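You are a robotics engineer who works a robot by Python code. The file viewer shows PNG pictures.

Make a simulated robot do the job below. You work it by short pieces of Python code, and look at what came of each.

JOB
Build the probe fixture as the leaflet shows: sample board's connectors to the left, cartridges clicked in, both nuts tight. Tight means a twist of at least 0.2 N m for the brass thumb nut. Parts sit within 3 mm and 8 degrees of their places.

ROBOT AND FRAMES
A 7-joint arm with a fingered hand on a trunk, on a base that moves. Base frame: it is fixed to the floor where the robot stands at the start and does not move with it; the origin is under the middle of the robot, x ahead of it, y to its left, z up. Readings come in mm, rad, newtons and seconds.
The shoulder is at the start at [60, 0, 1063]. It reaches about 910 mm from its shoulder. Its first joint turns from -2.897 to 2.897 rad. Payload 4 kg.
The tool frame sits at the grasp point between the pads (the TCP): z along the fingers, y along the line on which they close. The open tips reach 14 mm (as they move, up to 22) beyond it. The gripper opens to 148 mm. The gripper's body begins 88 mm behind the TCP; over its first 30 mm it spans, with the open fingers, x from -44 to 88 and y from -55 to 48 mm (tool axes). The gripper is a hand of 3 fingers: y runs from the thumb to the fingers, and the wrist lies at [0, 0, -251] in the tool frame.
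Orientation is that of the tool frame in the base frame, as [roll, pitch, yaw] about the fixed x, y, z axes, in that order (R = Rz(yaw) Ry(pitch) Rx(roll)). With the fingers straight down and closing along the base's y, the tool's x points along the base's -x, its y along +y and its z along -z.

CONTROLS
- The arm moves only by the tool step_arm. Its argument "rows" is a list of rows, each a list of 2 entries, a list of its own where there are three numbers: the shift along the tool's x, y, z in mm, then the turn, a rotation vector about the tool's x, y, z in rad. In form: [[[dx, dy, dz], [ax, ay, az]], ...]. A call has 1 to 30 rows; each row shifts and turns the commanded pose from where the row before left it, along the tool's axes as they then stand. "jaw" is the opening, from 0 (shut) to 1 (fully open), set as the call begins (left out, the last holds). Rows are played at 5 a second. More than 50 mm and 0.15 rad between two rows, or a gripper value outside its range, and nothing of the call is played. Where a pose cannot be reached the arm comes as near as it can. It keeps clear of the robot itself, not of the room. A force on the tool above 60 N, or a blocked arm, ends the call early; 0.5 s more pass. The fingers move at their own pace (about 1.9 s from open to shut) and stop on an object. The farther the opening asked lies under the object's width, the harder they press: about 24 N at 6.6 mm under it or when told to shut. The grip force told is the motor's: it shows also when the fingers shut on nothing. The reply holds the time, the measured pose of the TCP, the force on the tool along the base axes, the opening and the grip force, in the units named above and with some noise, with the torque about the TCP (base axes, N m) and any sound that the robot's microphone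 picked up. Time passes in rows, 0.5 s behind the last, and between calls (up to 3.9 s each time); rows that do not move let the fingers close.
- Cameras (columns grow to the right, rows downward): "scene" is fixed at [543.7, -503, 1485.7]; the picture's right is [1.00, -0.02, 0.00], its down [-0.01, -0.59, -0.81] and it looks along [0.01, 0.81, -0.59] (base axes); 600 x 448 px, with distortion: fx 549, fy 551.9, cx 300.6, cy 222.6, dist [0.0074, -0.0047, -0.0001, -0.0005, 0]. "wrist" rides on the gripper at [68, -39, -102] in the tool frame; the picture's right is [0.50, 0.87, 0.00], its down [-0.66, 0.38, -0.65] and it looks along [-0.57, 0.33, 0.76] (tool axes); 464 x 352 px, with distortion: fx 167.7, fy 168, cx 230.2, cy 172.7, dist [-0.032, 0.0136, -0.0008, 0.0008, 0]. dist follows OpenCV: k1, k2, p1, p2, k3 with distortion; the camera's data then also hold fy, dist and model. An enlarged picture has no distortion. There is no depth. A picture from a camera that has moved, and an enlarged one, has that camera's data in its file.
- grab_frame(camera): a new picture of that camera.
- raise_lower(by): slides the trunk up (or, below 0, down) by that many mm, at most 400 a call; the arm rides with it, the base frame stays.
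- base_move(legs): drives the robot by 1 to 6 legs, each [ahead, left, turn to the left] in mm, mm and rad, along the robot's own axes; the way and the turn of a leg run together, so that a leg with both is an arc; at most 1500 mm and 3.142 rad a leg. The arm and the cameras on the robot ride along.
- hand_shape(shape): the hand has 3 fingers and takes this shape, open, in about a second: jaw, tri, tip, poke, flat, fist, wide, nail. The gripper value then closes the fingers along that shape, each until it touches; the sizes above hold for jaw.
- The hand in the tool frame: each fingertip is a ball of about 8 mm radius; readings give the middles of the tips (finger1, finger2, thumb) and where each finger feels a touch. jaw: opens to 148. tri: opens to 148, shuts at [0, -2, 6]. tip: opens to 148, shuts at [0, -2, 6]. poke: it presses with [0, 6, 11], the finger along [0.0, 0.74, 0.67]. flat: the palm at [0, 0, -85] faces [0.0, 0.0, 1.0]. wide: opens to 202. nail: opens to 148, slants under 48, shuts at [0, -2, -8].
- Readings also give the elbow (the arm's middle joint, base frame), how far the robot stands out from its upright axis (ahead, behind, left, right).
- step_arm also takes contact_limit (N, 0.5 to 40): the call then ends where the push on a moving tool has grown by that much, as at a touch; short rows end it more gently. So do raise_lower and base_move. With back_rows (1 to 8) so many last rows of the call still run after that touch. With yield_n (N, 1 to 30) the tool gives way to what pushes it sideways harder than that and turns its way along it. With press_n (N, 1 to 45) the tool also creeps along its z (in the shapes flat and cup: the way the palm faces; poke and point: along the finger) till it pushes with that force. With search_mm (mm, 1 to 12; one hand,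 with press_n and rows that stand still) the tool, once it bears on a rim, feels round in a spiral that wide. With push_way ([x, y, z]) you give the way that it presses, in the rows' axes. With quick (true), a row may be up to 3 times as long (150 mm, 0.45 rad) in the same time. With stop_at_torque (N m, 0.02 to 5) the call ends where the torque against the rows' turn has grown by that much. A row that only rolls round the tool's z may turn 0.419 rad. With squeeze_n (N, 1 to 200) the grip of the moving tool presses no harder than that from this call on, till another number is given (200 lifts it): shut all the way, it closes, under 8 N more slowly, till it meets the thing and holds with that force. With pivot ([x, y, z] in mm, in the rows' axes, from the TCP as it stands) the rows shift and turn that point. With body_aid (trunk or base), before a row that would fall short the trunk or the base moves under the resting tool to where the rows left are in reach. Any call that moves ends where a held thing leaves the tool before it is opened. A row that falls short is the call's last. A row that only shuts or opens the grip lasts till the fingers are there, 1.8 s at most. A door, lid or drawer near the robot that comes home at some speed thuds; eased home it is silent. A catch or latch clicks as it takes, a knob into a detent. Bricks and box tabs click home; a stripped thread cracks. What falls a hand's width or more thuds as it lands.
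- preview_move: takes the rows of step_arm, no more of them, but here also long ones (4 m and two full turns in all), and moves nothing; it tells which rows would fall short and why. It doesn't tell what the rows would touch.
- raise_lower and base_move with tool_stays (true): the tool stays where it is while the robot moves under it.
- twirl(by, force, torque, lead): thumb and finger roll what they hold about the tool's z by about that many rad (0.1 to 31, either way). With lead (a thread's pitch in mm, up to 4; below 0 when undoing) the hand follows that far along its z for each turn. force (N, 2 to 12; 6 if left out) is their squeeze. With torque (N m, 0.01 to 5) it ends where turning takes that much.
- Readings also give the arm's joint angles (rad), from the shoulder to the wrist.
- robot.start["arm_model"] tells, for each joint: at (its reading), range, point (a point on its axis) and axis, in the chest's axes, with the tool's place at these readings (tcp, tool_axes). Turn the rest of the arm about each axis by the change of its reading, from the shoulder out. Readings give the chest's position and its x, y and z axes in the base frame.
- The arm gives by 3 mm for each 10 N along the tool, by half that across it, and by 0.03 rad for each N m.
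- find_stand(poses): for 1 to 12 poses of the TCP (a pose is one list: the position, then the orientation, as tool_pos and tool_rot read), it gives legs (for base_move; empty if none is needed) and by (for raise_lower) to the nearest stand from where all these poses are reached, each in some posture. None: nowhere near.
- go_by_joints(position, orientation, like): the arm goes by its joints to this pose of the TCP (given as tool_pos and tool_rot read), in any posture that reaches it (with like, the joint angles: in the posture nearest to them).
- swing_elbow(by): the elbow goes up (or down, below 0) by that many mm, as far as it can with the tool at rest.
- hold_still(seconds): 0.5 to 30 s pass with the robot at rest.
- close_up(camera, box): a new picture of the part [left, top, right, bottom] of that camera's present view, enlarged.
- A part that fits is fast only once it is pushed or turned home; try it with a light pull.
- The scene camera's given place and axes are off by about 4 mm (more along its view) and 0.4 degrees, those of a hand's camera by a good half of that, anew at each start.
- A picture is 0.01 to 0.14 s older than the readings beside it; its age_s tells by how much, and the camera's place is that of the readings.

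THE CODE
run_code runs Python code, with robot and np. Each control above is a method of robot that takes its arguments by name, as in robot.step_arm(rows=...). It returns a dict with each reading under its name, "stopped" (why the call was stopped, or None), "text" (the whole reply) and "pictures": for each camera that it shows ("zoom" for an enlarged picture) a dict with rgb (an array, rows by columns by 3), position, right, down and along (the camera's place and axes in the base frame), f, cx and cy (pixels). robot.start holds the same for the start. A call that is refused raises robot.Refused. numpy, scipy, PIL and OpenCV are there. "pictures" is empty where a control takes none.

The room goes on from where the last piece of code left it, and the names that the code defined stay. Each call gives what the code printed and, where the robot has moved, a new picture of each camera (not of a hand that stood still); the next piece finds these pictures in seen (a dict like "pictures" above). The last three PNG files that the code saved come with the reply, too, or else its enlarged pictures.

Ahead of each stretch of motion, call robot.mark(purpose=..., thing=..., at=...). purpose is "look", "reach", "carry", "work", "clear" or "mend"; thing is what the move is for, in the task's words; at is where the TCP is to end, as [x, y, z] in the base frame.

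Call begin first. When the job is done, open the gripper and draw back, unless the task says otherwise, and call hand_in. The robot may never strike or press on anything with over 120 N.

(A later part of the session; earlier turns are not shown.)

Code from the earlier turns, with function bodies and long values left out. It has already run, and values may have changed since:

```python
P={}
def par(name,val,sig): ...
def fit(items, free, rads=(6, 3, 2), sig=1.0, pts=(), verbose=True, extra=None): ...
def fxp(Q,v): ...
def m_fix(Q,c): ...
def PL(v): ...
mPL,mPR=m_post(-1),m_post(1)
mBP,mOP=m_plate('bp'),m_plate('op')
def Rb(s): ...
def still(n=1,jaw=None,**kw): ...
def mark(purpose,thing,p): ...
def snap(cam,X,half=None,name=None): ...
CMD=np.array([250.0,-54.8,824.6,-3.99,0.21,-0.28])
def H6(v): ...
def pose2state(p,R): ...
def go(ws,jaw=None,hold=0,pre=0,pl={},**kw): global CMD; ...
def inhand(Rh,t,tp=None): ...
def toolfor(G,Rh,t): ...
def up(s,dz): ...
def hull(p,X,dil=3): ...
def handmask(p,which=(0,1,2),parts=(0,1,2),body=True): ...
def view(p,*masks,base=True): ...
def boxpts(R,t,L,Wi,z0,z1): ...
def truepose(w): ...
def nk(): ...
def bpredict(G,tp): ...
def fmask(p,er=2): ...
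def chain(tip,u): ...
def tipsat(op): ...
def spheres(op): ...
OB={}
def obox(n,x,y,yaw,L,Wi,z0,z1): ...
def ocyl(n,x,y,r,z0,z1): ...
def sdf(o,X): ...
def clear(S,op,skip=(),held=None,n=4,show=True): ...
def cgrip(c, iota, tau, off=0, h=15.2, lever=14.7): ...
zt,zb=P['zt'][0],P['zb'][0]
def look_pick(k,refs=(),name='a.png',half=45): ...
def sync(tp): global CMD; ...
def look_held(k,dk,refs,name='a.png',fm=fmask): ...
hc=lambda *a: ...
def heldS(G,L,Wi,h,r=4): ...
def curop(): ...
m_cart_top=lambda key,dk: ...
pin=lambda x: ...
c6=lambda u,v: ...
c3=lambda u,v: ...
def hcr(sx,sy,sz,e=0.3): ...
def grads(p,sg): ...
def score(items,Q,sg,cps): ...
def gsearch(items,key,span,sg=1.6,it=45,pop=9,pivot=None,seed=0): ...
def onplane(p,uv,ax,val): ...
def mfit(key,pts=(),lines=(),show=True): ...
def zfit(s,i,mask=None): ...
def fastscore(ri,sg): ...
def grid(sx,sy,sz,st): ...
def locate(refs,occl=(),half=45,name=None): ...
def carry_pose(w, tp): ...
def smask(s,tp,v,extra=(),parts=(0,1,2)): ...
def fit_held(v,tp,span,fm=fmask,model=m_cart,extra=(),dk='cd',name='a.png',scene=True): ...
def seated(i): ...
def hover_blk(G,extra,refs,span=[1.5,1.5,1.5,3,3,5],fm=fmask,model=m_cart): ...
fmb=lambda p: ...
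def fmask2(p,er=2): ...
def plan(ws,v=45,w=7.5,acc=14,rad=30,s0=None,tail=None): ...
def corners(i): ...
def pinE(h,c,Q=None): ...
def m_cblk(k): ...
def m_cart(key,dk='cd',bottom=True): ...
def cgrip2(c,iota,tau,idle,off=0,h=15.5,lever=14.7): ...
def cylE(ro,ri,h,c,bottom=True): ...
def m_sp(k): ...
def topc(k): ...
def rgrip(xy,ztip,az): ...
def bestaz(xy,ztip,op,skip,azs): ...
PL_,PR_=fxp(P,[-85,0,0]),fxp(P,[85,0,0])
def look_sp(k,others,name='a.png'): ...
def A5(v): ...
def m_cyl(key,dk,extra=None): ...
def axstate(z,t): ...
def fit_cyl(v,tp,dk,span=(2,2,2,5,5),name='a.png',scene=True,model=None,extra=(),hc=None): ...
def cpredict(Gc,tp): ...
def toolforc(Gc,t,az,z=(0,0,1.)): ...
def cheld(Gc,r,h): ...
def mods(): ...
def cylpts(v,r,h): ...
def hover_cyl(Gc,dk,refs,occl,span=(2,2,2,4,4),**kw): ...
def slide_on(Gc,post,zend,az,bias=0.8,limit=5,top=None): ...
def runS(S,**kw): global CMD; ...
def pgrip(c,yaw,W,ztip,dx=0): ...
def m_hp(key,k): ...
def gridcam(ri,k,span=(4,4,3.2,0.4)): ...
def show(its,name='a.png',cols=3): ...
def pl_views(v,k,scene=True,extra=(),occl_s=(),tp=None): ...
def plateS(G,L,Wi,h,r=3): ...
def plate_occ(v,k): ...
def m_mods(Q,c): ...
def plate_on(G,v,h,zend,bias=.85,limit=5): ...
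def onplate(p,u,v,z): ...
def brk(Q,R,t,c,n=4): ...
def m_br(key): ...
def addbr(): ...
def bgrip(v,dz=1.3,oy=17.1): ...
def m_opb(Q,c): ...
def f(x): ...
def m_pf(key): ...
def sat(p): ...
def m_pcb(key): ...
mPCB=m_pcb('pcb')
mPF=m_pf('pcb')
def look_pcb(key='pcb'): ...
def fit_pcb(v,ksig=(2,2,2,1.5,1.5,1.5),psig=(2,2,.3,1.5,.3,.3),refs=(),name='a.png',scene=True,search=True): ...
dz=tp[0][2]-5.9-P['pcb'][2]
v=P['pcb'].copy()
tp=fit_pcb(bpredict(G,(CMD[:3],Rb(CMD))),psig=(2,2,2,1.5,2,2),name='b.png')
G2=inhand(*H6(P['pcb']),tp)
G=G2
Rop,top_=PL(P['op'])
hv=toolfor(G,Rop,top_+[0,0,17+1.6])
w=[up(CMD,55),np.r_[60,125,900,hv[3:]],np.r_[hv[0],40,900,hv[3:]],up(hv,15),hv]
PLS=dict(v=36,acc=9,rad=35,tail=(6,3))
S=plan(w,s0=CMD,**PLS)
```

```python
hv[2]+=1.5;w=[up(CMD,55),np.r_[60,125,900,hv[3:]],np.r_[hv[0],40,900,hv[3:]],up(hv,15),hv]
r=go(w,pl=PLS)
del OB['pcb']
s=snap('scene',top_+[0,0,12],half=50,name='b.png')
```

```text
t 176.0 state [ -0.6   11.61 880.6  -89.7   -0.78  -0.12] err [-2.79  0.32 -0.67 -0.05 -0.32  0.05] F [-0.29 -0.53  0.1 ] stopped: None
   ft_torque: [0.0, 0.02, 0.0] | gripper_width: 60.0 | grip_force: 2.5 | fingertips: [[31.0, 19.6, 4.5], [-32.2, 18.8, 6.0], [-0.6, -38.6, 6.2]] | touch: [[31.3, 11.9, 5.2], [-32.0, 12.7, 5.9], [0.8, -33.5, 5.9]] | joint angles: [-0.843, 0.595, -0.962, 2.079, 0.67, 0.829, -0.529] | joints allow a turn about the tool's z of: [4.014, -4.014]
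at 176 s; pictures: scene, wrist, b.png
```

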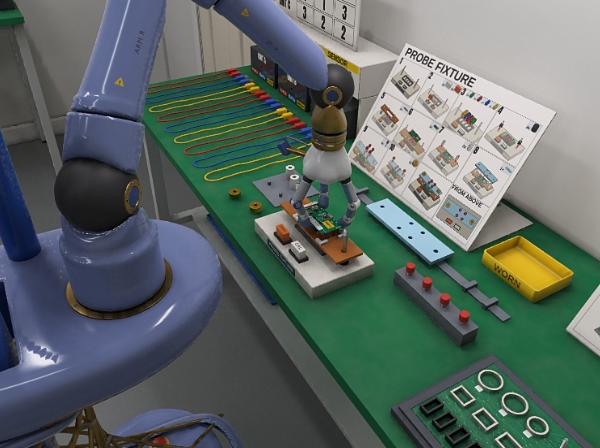

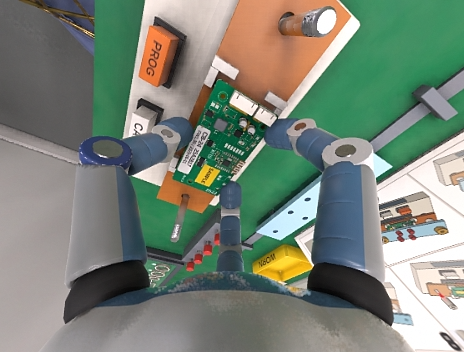

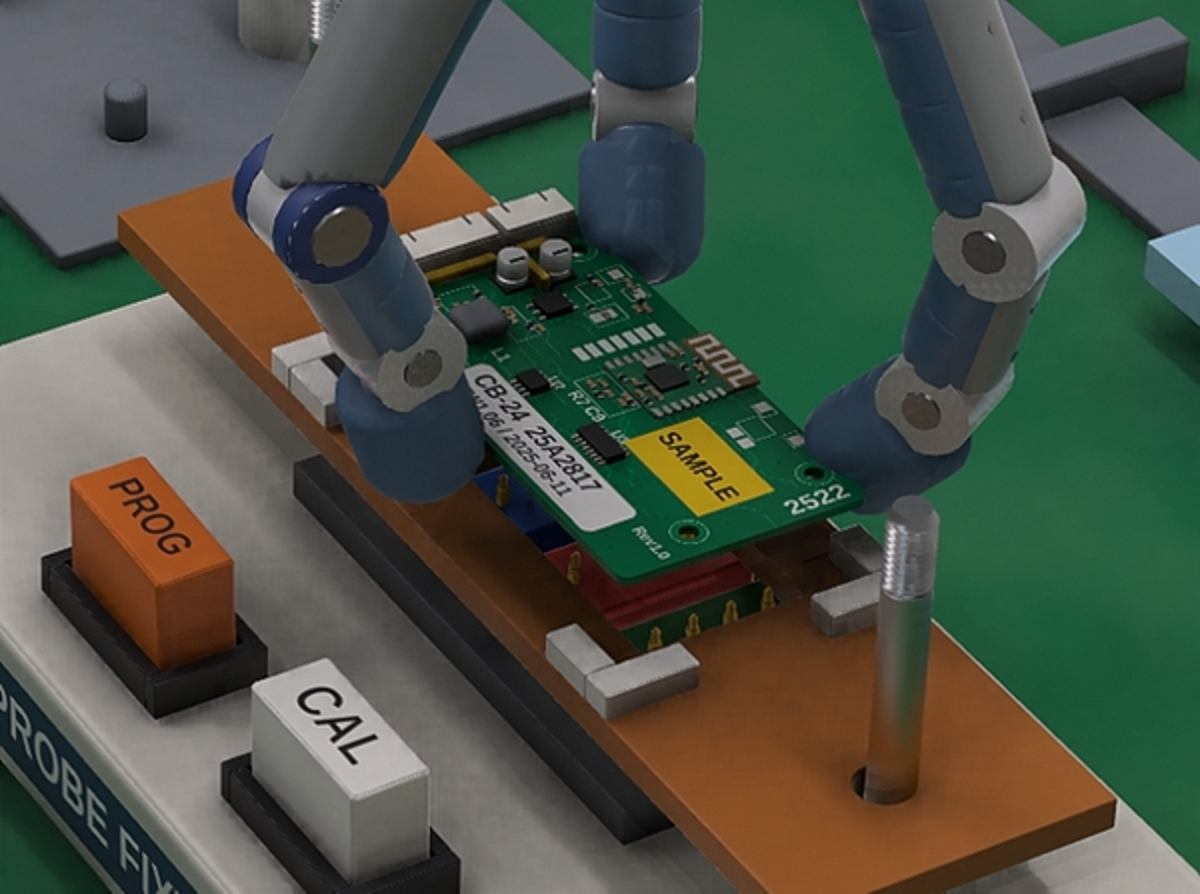

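```python
def board_vs_plate(G,name='a.png'):
    v=bpredict(G,(CMD[:3],Rb(CMD)));R,t=H6(v);Rop,top_=PL(P['op'])
    occ=[boxpts(R,t,93,48,-2,2),boxpts(R,t+R@[-40,4,0],9,34,0,7),cylpts(np.r_[PL_[:2],zb+26,0,0],4.5,53),cylpts(np.r_[PR_[:2],zb+26,0,0],4.5,53)]
    ri=locate([(top_+Rop@[-62,-5,0],m_opb),(top_+Rop@[-75,10,0],m_opb),(top_+Rop@[70,-5,0],m_opb),(PL_+[0,0,60],mPL)],occ[:2],half=48)
    k=nk();tp=truepose(ri[0][0]);v=bpredict(G,tp);R,t=H6(v)
    occ[:2]=[boxpts(R,t,90,45,-2,1),boxpts(R,t+R@[-40,4,0],9,34,0,7)]
    for p,m in ri[:3]: view(p,handmask(p),*[hull(p,e,5) for e in occ],base=False) if 0 else None
    par('pcb',v,[1,1,1,1,1,1]);_,ps=look_pcb()
    its=[]
    for p in ps:
        hm=handmask(p,body=False,parts=(2,));its+=[(view(sat(p),hm),mPCB),(view(p,hm),mPF)]
    q=snap('scene',v[:3]-[0,0,8],half=50);q['tp']=tp;hm=handmask(q);q2={kk:vv for kk,vv in q.items() if not kk.startswith('_')}
    its+=[(view(sat(q),hm),mPCB),(view(q,hm),mPF),(view(q2,hm,*[hull(q2,e,4) for e in occ]),m_opb)]
    fit(ri+its,[k,'pcb'],rads=(4,2.5,2));show(ri+its,name,4)
    tp=truepose(ps[0]);R,t=H6(P['pcb']);d=Rop.T@(t-top_);print('board vs plate',d-[0,0,1.6],'yaw',P['pcb'][3]-P['op'][2],'tilt',P['pcb'][4:])
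    G=inhand(R,t,tp);print('G',G[1],'err',pose2state(*tp)-CMD);return G,tp
G,tp=board_vs_plate(G)
```

```text
n 528 median px 0.4
  n176.0 [ 0.23 -2.95  1.03 -0.55 -0.08  0.53] +- [0.08 0.11 0.1  0.75 0.7  0.42]
  pcb [  2.27   0.4  876.88   0.49  -0.94   0.08] +- [0.05 0.04 0.07 0.05 0.17 0.1 ]
board vs plate [ 0.24  0.32 18.99] yaw -0.12640361371226833 tilt [-0.94  0.08]
G [  0.44 -11.2    4.85] err [ 0.44  0.37  0.32 -0.04 -0.23  0.14]
at 176 s; pictures: a.png
```

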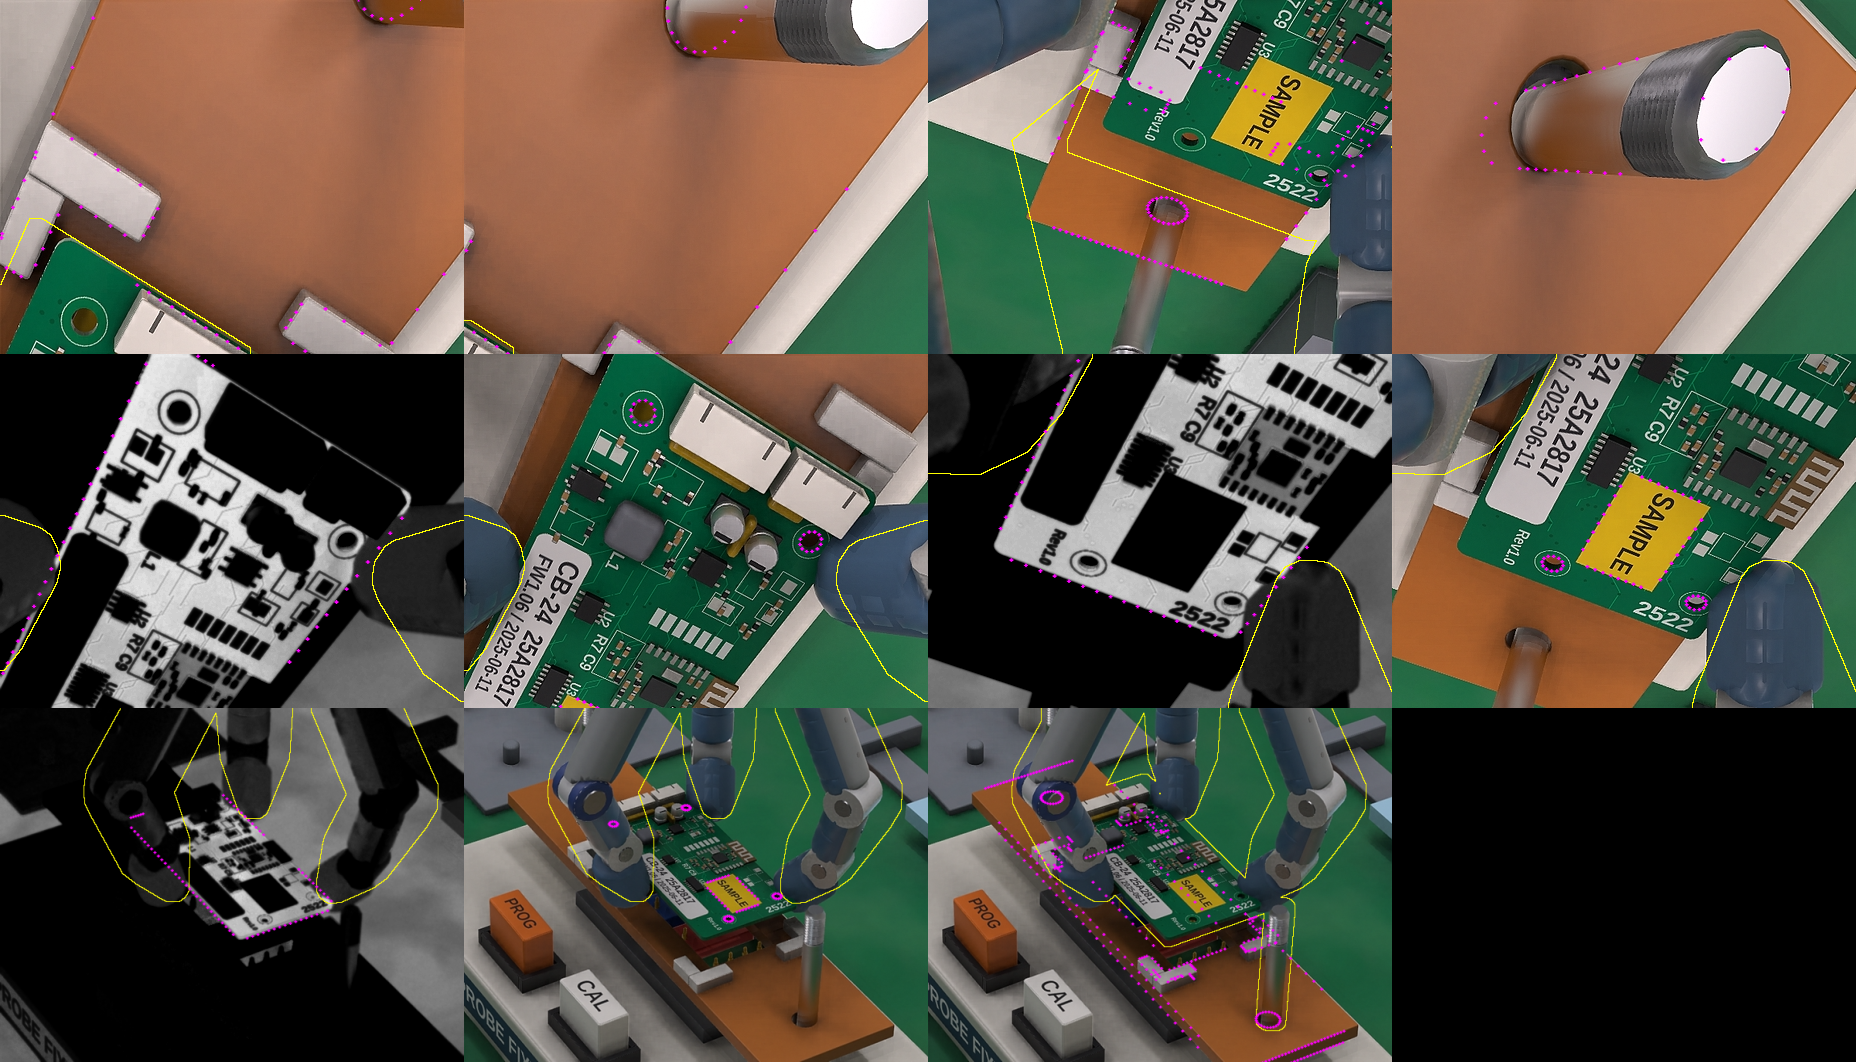

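```python
sync(tp);g=toolfor(G,Rop,top_+[0,0,11.5+1.6]);print(g-CMD)
r=go([g],pl=dict(v=2.5,w=1,acc=2),contact_limit=2.5)
G,tp=board_vs_plate(G)
s=snap('scene',top_+[0,0,8],half=50,name='b.png')
```

```text
[-0.27 -0.4  -7.3   0.13  0.94 -0.07]
t 177.5 state [  0.25  11.49 875.3  -89.7    0.49  -0.11] err [-2.12  0.23  1.01 -0.14  0.24 -0.01] F [-0.78 -0.6   0.2 ] stopped: None
   ft_torque: [0.02, 0.02, 0.01] | gripper_width: 59.8 | grip_force: 3.1 | fingertips: [[31.0, 19.6, 4.5], [-31.1, 19.2, 5.7], [-0.6, -38.6, 6.2]] | touch: [[30.9, 11.3, 4.9], [-32.0, 13.4, 7.5], [-0.2, -32.8, 5.6]] | joint angles: [-0.838, 0.59, -0.949, 2.105, 0.691, 0.784, -0.548] | joints allow a turn about the tool's z of: [4.014, -4.014]
n 505 median px 0.46
  n177.5 [ 0.64 -3.16  0.85  0.75 -0.16 -1.16] +- [0.07 0.11 0.09 0.77 0.68 0.44]
  pcb [  2.99  -0.41 870.63   0.49   0.25   0.03] +- [0.05 0.04 0.08 0.05 0.17 0.1 ]
board vs plate [ 0.96 -0.5  12.74] yaw -0.1239245952905898 tilt [0.25 0.03]
G [  0.58 -11.24   4.74] err [ 1.13 -0.46  1.17 -0.11  0.22  0.03]
at 178 s; pictures: scene, wrist, a.png, b.png
```

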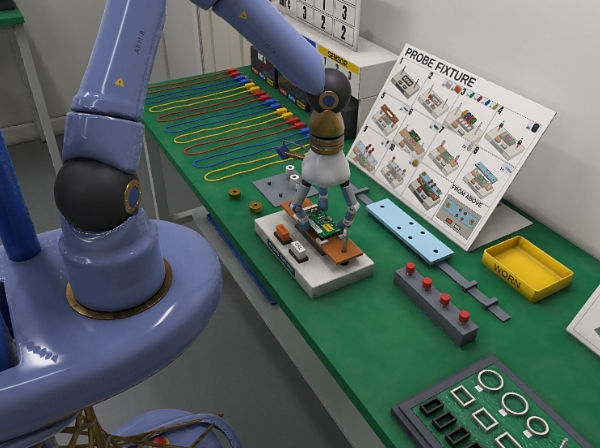

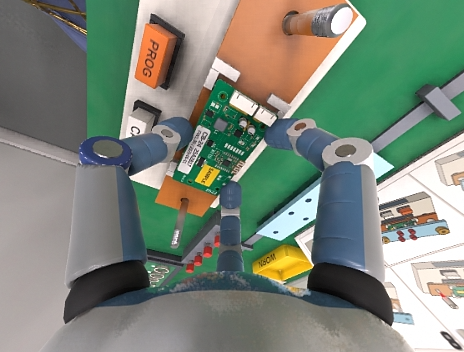

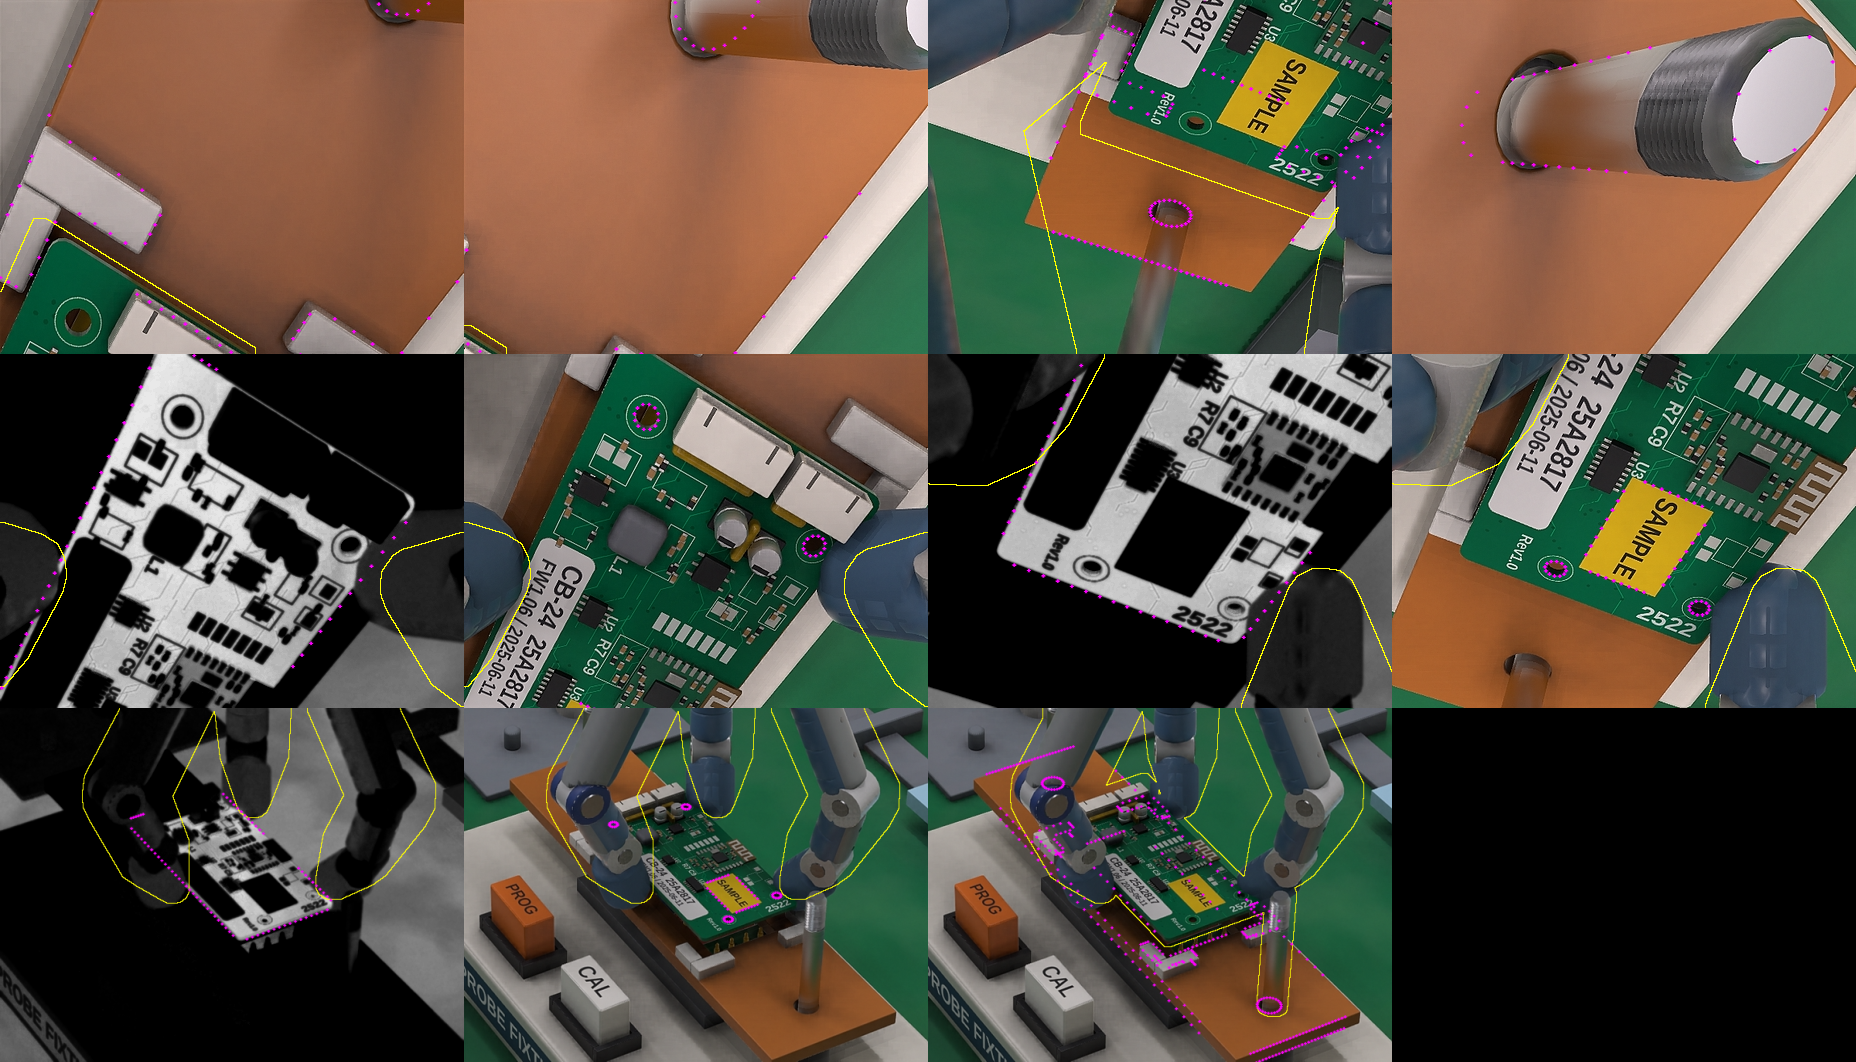

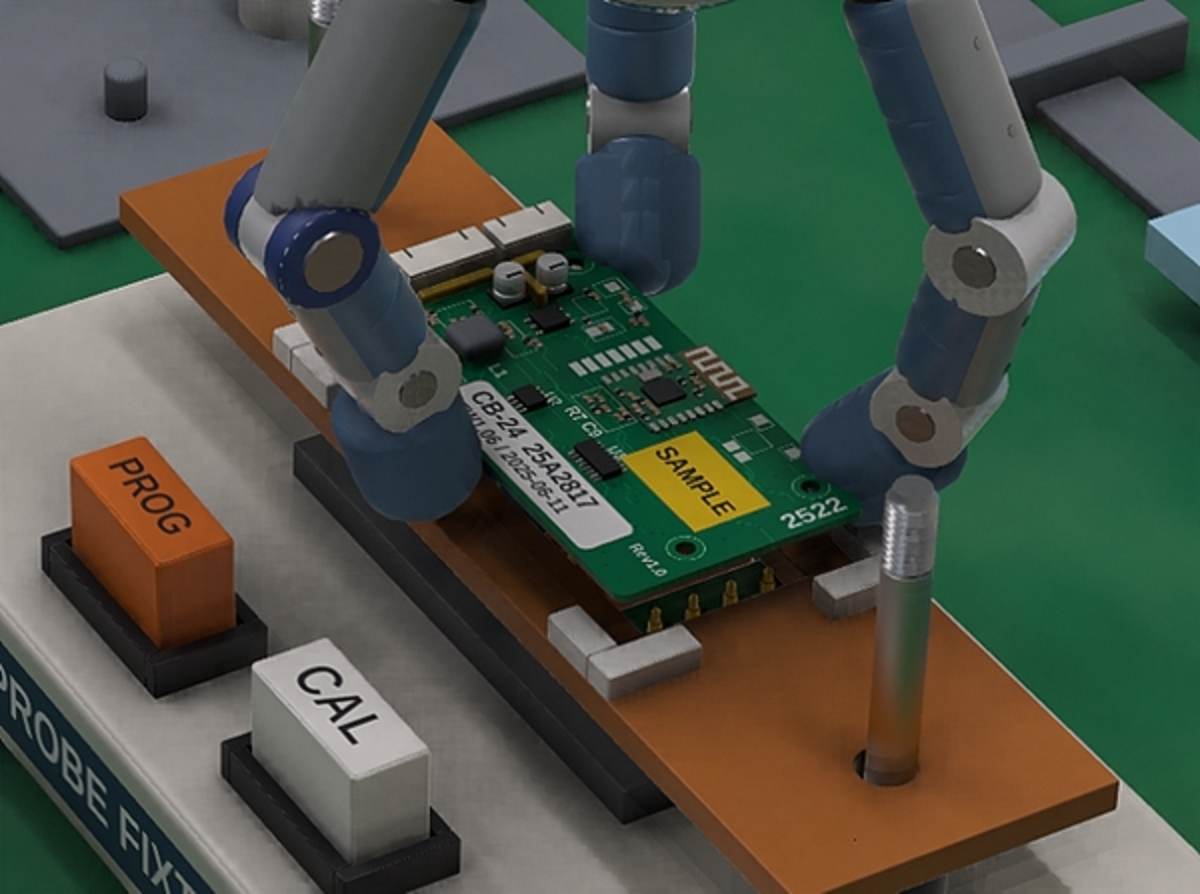

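```python
sync(tp);r=go([CMD+[-.85,.45,-1.6,0,0,0]],pl=dict(v=1.2,w=1,acc=2),contact_limit=2.5)
G,tp=board_vs_plate(G)
```

```text
t 178.5 state [  0.31  11.8  873.6  -89.7    0.49  -0.23] err [-2.34  0.56 -0.26 -0.03  0.02 -0.15] F [ 0.08 -0.27  1.3 ] stopped: None
   ft_torque: [-0.01, -0.01, -0.04] | gripper_width: 59.8 | grip_force: 3.0 | fingertips: [[30.7, 18.2, 5.2], [-31.1, 19.2, 5.7], [-0.6, -38.6, 6.2]] | touch: [[31.4, 12.9, 7.2], [-32.0, 13.5, 7.3], [-0.5, -32.8, 5.6]] | joint angles: [-0.838, 0.593, -0.944, 2.103, 0.693, 0.782, -0.548] | joints allow a turn about the tool's z of: [4.014, -4.014]
n 431 median px 0.56
  n178.5 [ 0.87 -3.45 -0.23 -0.56 -0.72 -2.14] +- [0.08 0.11 0.1  0.81 0.75 0.45]
  pcb [  2.08  -0.14 869.5    0.38   0.57   0.27] +- [0.05 0.05 0.07 0.05 0.17 0.1 ]
board vs plate [ 0.05 -0.22 11.6 ] yaw -0.231416841641359 tilt [0.57 0.27]
G [  0.43 -11.38   4.73] err [-0.19 -0.04  0.45 -0.13 -0.   -0.04]
at 179 s; pictures: scene, wrist, a.png
```

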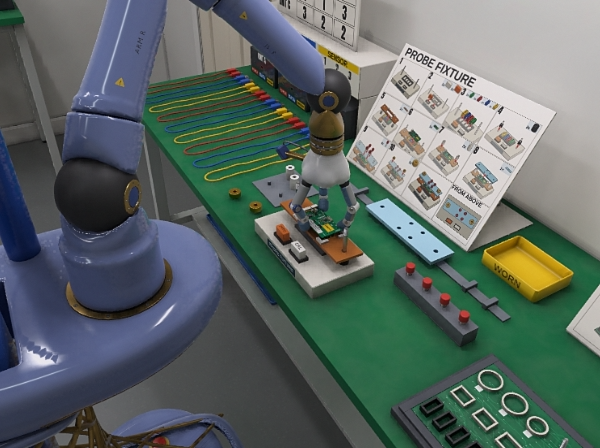

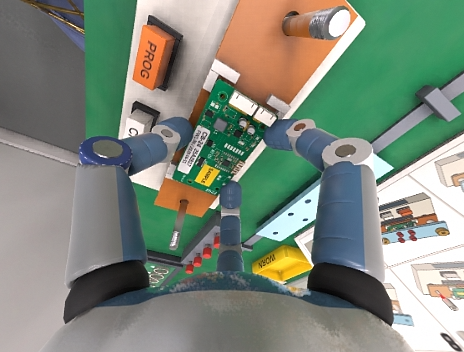

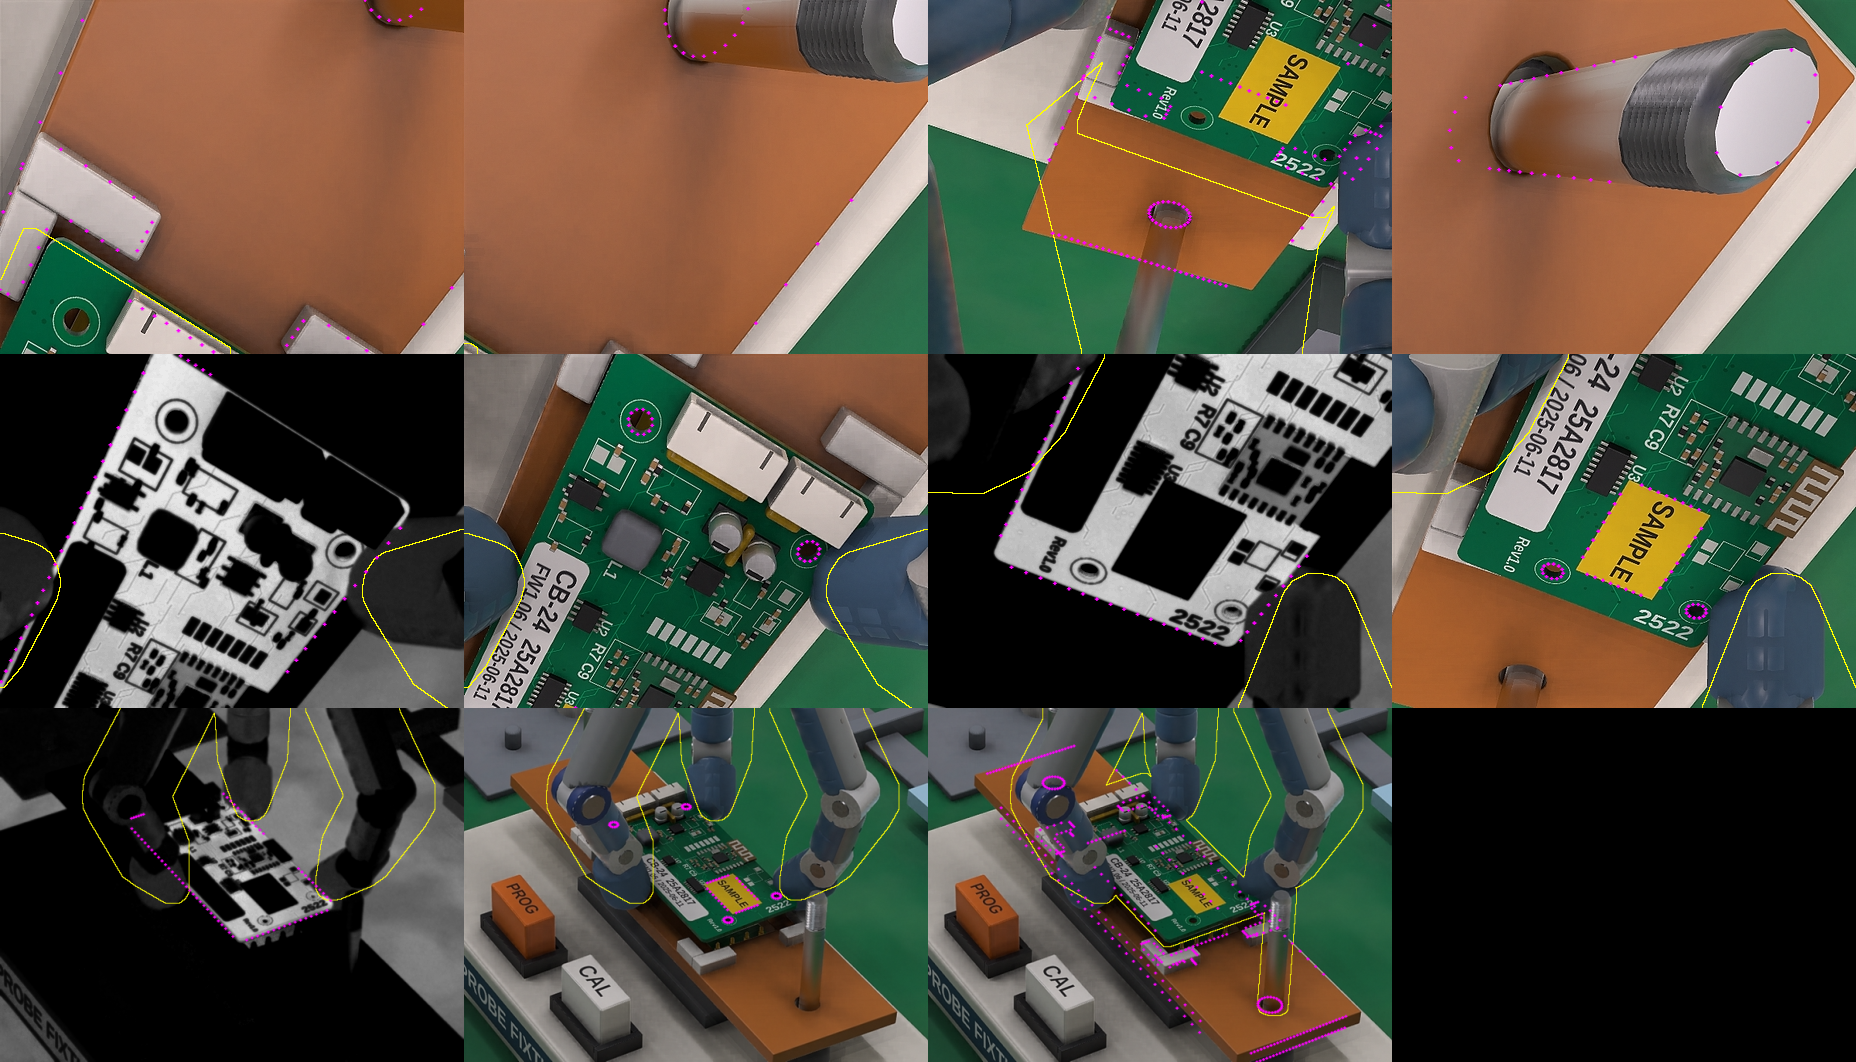

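```python
def m_op6(Q,c):
    R,t=H6(Q['o6']);E,M=m_hp('o6','op')(Q,c);E2,M2=brk(Q,R,t,c);return np.vstack([E,E2]),np.r_[M,M2]
def board_vs_plate(G,name='a.png',v6=None,sp=[1.2,1.2,1,.5,5,.5]):
    v=bpredict(G,(CMD[:3],Rb(CMD)));R,t=H6(v)
    par('o6',np.r_[P['op'][[0,1,3,2]],0,0] if v6 is None else v6,[1,1,1,1,3,1]);Rop,top_=H6(P['o6'])
    posts=[cylpts(np.r_[PL_[:2],zb+26,0,0],4.2,53),cylpts(np.r_[PR_[:2],zb+26,0,0],4.2,53)]
    rf=locate([(fxp(P,[-30,-64,15]),m_fix),(PL_+[0,0,60],mPL),(PR_+[0,0,55],mPR),(PL(P['bp'])[1]+[20,0,0],mBP)],mods()[:2]+[boxpts(Rop,top_,100,60,-6,22)],half=50)
    k=nk();tp=truepose(rf[0][0]);v=bpredict(G,tp);R,t=H6(v)
    occ=[boxpts(R,t,90,45,-2,1),boxpts(R,t+R@[-40,4,0],9,34,0,7)]+posts
    ri=[]
    for x,h in [([-55,-12,0],55),([-62,12,0],55),([70,-5,0],44)]:
        q=snap('wrist',top_+Rop@x,half=h);ri.append((view(q,handmask(q,parts=(2,),body=False),*[hull(q,e,4) for e in occ]),m_op6))
    par('pcb',v,[1,1,1,1,1,1]);_,ps=look_pcb();its=[]
    for p in ps:
        hm=handmask(p,body=False,parts=(2,));its+=[(view(sat(p),hm),mPCB),(view(p,hm),mPF)]
    q=snap('scene',v[:3]-[0,0,8],half=50);q['tp']=tp;hm=handmask(q);its+=[(view(sat(q),hm),mPCB),(view(q,hm),mPF)]
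    for x in (-65,65):
        q2=snap('scene',top_+[x,0,0],half=50);q2['tp']=tp;ri.append((view(q2,handmask(q2),*[hull(q2,e,4) for e in occ]),m_op6))
    gsearch(ri,'o6',sp,it=30,pop=7)
    fit(rf+ri+its,[k,'pcb','o6'],rads=(3,2.5,2));show(ri+its[1::2],name,4)
    tp=truepose(ps[0]);R,t=H6(P['pcb']);Rop,top_=H6(P['o6']);mouth=top_+Rop@[0,0,5]
    print('board vs pocket mouth',(t-mouth).round(2),'yaw',round(P['pcb'][3]-P['o6'][3],2))
    G=inhand(R,t,tp);print('G',G[1],'err',pose2state(*tp)-CMD);return G,tp
G,tp=board_vs_plate(G)
```

```text
n 703 median px 0.27
  n178.5 [ 0.84 -3.5  -0.37 -2.03 -1.51  0.49] +- [0.04 0.09 0.08 0.67 0.31 0.27]
  pcb [  2.19  -0.03 869.5    0.52   0.83   0.21] +- [0.05 0.04 0.07 0.04 0.17 0.09]
  o6 [  2.02   0.46 856.69   0.69  -2.55  -0.12] +- [0.03 0.03 0.05 0.03 0.09 0.03]
board vs pocket mouth [ 0.18 -0.71  7.81] yaw -0.17
G [  0.46 -11.39   4.7 ] err [-0.08  0.08  0.43  0.02 -0.01 -0.13]
at 179 s; pictures: a.png
```

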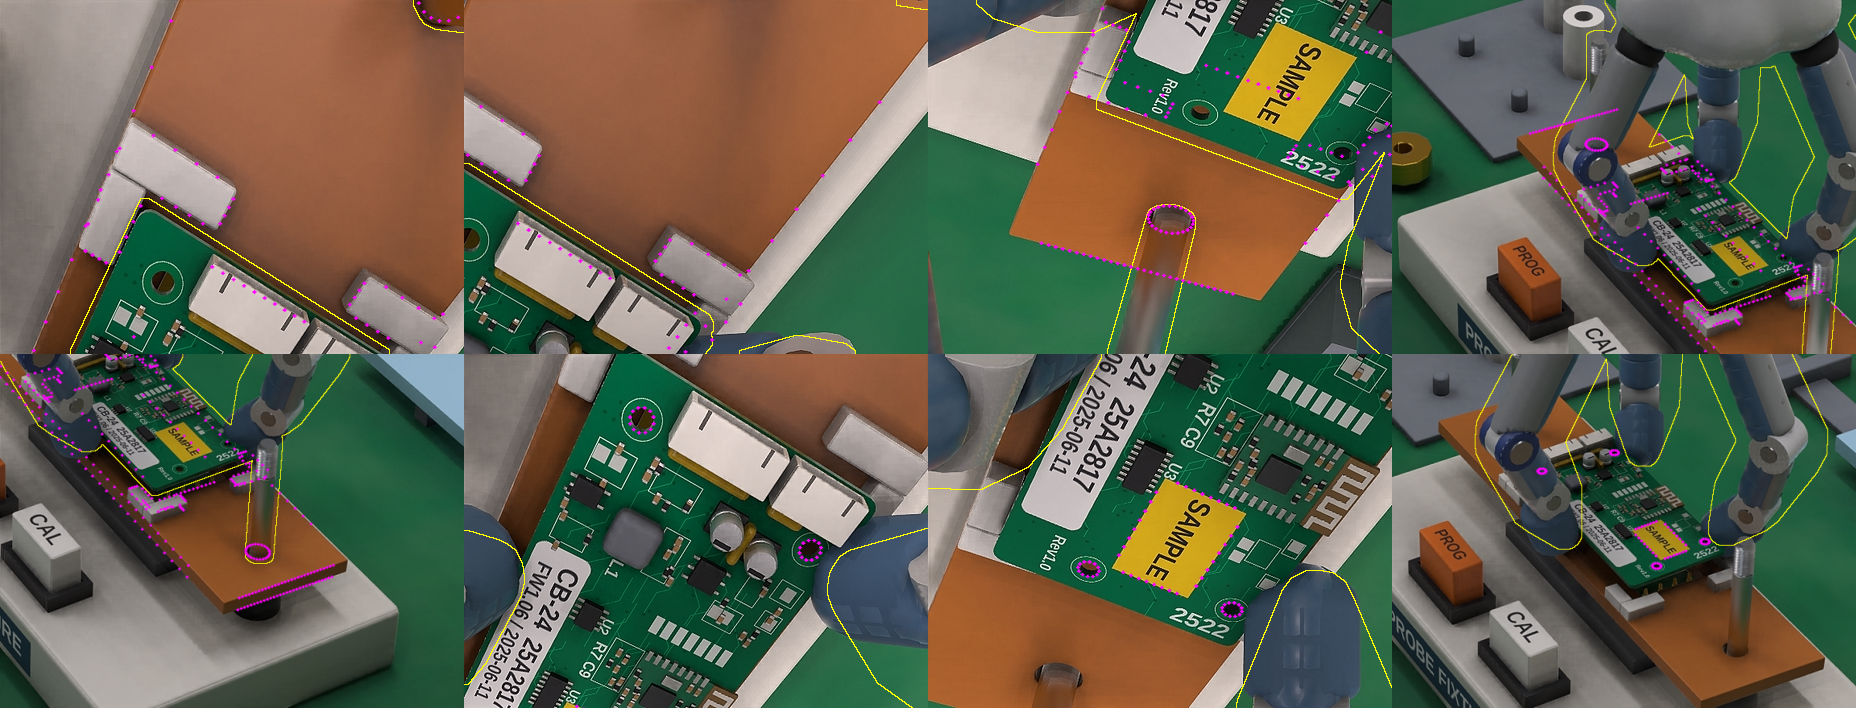

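```python
sync(tp);r=go([CMD+[-.1,.25,1.15,.12,0,0]],pl=dict(v=1.2,w=1,acc=2))
G,tp=board_vs_plate(G,v6=np.r_[P['o6'][:2]-[0,.3],856.4,P['o6'][3],-.6,0],sp=[.8,.8,.6,.3,2.5,.3])
```

```text
t 179.3 state [ -0.11  12.71 874.7  -89.7    0.49  -0.11] err [-2.57  1.14 -0.74 -0.17  0.03  0.09] F [1.08 0.09 0.2 ] stopped: None
   ft_torque: [-0.01, 0.01, -0.01] | gripper_width: 59.8 | grip_force: 3.2 | fingertips: [[30.7, 18.2, 5.2], [-31.1, 19.2, 5.7], [-0.6, -38.6, 6.2]] | touch: [[30.4, 11.9, 6.4], [-31.5, 11.9, 5.1], [-0.6, -32.9, 5.4]] | joint angles: [-0.838, 0.592, -0.946, 2.103, 0.691, 0.784, -0.546] | joints allow a turn about the tool's z of: [4.014, -4.014]
n 712 median px 0.27
  n179.3 [ 0.88 -2.47 -0.05 -1.88  0.17  1.16] +- [0.04 0.09 0.08 0.66 0.31 0.26]
  pcb [  2.2   -0.1  870.21   0.51   0.86   0.13] +- [0.05 0.03 0.07 0.04 0.16 0.09]
  o6 [  1.92   0.4  856.34   0.78  -0.26  -0.07] +- [0.03 0.03 0.05 0.03 0.09 0.03]
board vs pocket mouth [ 0.28 -0.52  8.88] yaw -0.27
G [  0.39 -11.36   4.88] err [ 0.03 -0.35 -0.26 -0.11 -0.04  0.  ]
at 179 s; pictures: scene, wrist, a.png
```

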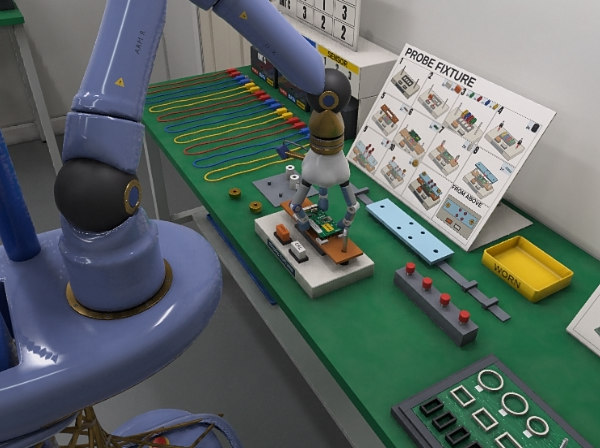

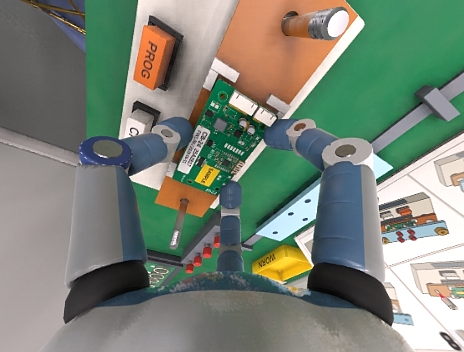

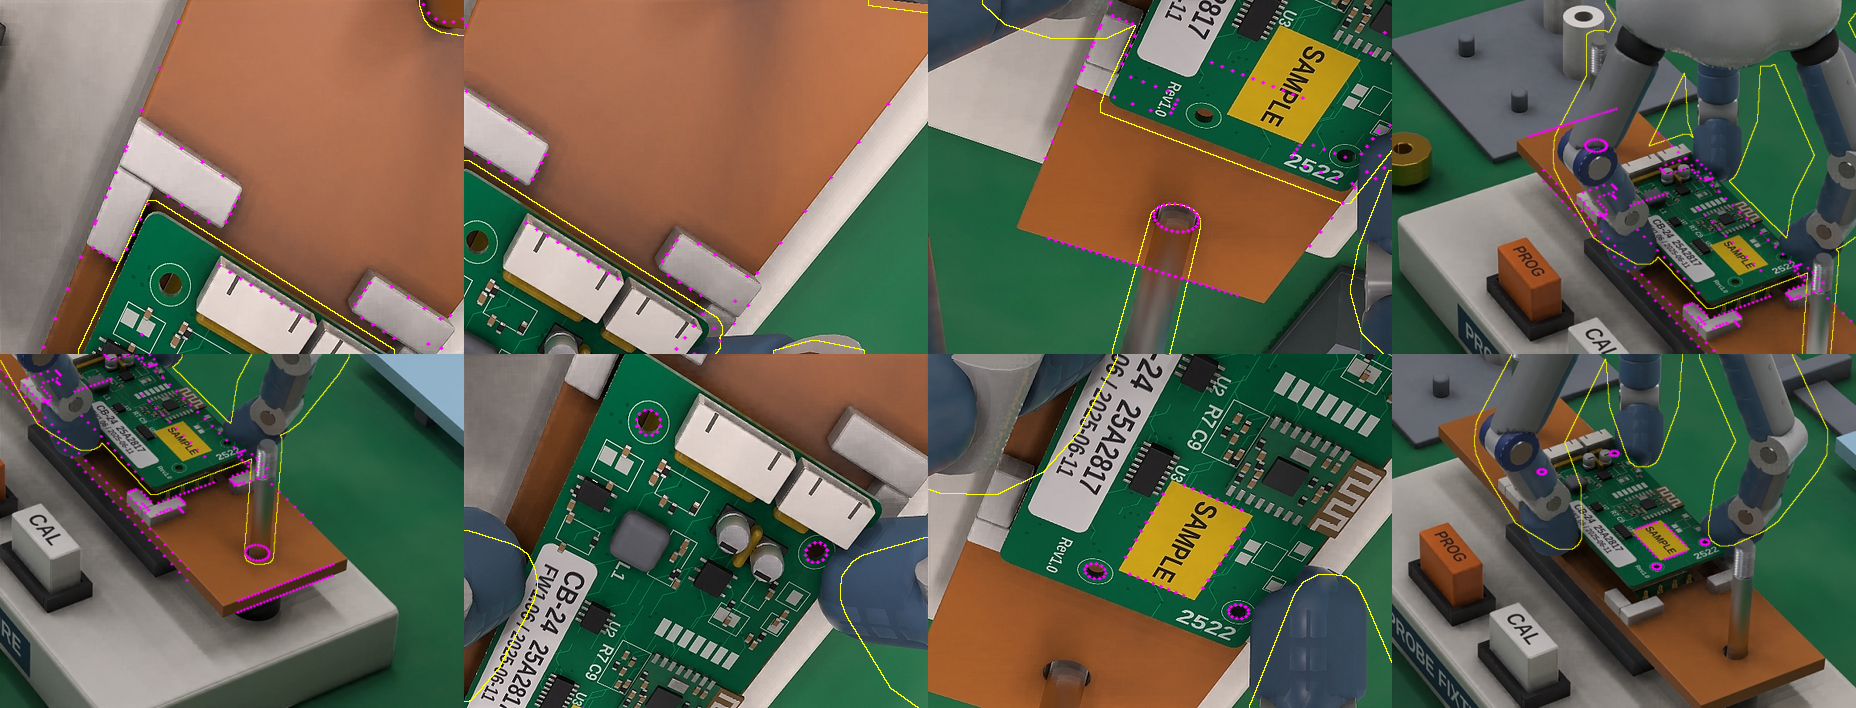

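```python
sync(tp);r=go([CMD+[-.2,.5,.2,.25,0,0]],pl=dict(v=1.2,w=1,acc=2))
G,tp=board_vs_plate(G,v6=P['o6'].copy(),sp=[.6,.6,.4,.3,1.5,.3])
```

```text
t 179.9 state [ -0.86  13.01 874.4  -89.18   0.44  -0.17] err [-3.15  1.28 -0.98  0.21  0.01  0.03] F [ 0.21 -0.46  0.5 ] stopped: None
   ft_torque: [0.0, 0.0, 0.02] | gripper_width: 59.8 | grip_force: 2.6 | fingertips: [[30.7, 18.2, 5.2], [-31.1, 19.2, 5.7], [-0.6, -38.6, 6.2]] | touch: [[31.5, 13.8, 6.7], [-31.0, 11.5, 5.9], [0.4, -32.5, 5.8]] | joint angles: [-0.834, 0.593, -0.942, 2.096, 0.688, 0.787, -0.55] | joints allow a turn about the tool's z of: [4.014, -4.014]
n 738 median px 0.27
  n179.9 [ 0.46 -2.56 -0.01 -0.12  0.9   1.87] +- [0.04 0.09 0.09 0.65 0.31 0.27]
  pcb [  1.72   1.43 870.44   0.97   0.53   0.17] +- [0.05 0.04 0.07 0.04 0.17 0.1 ]
  o6 [  1.9    0.57 856.34   0.77  -0.69  -0.1 ] +- [0.04 0.03 0.05 0.03 0.09 0.03]
board vs pocket mouth [-0.17  0.79  9.09] yaw 0.21
G [  0.47 -11.33   4.8 ] err [-0.29  1.01 -0.07  0.23 -0.01 -0.  ]
at 180 s; pictures: scene, wrist, a.png
```

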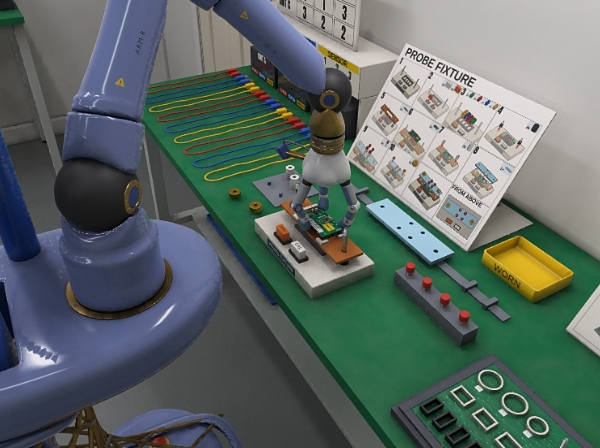

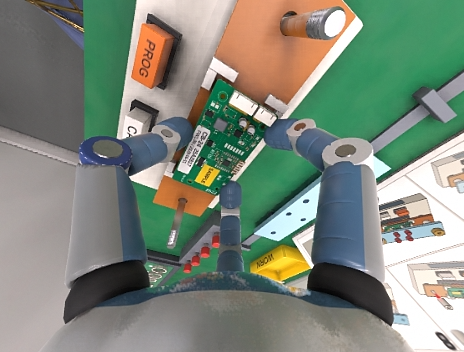

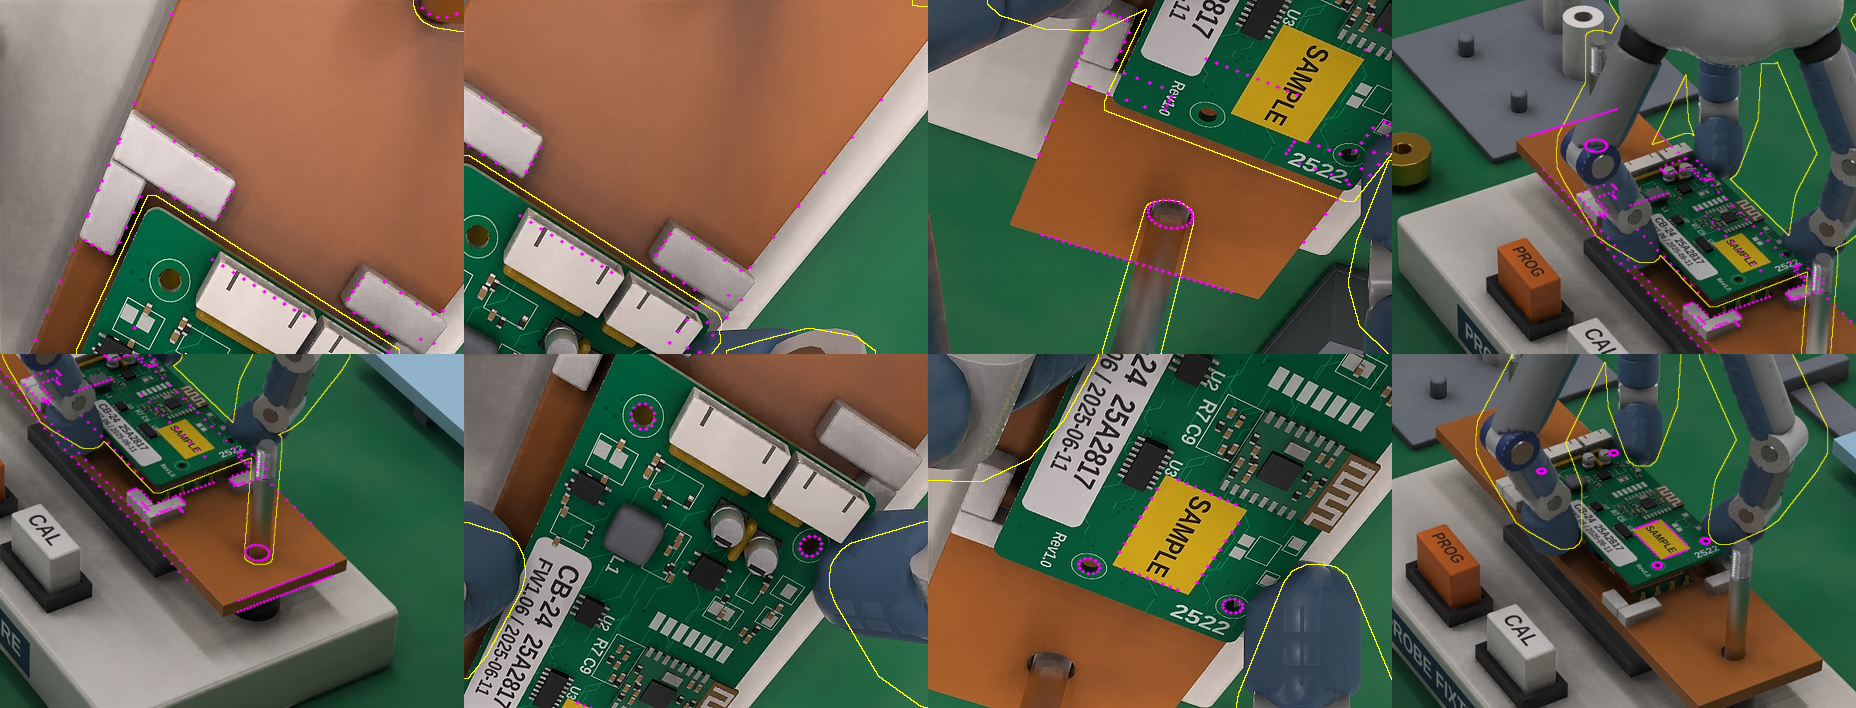

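```python
sync(tp);mark('clear','sample board',CMD[:3]);r=still(2,jaw=70)
s=snap('scene',top_+[0,0,5],half=50,name='b.png');w1=snap('wrist',top_+[-10,0,2],half=75,name='a.png')
```

```text
t 181.3 state [ -1.13  12.93 874.6  -89.18   0.49  -0.16] err [-3.14  0.2  -0.72 -0.01  0.09  0.04] F [-0.32 -0.17  0.5 ] stopped: None
   mean force: [-0.16, 0.49, 0.44] | ft_torque: [-0.02, -0.02, -0.01] | gripper_width: 68.9 | grip_force: 0.0 | fingertips: [[35.1, 21.0, 5.2], [-35.2, 21.0, 6.4], [-0.2, -43.2, 6.7]] | touch: [-, [-38.3, 17.2, 15.8], -] | joint angles: [-0.836, 0.592, -0.942, 2.096, 0.688, 0.787, -0.55] | joints allow a turn about the tool's z of: [4.014, -4.014]
at 181 s; pictures: scene, wrist, b.png, a.png
```

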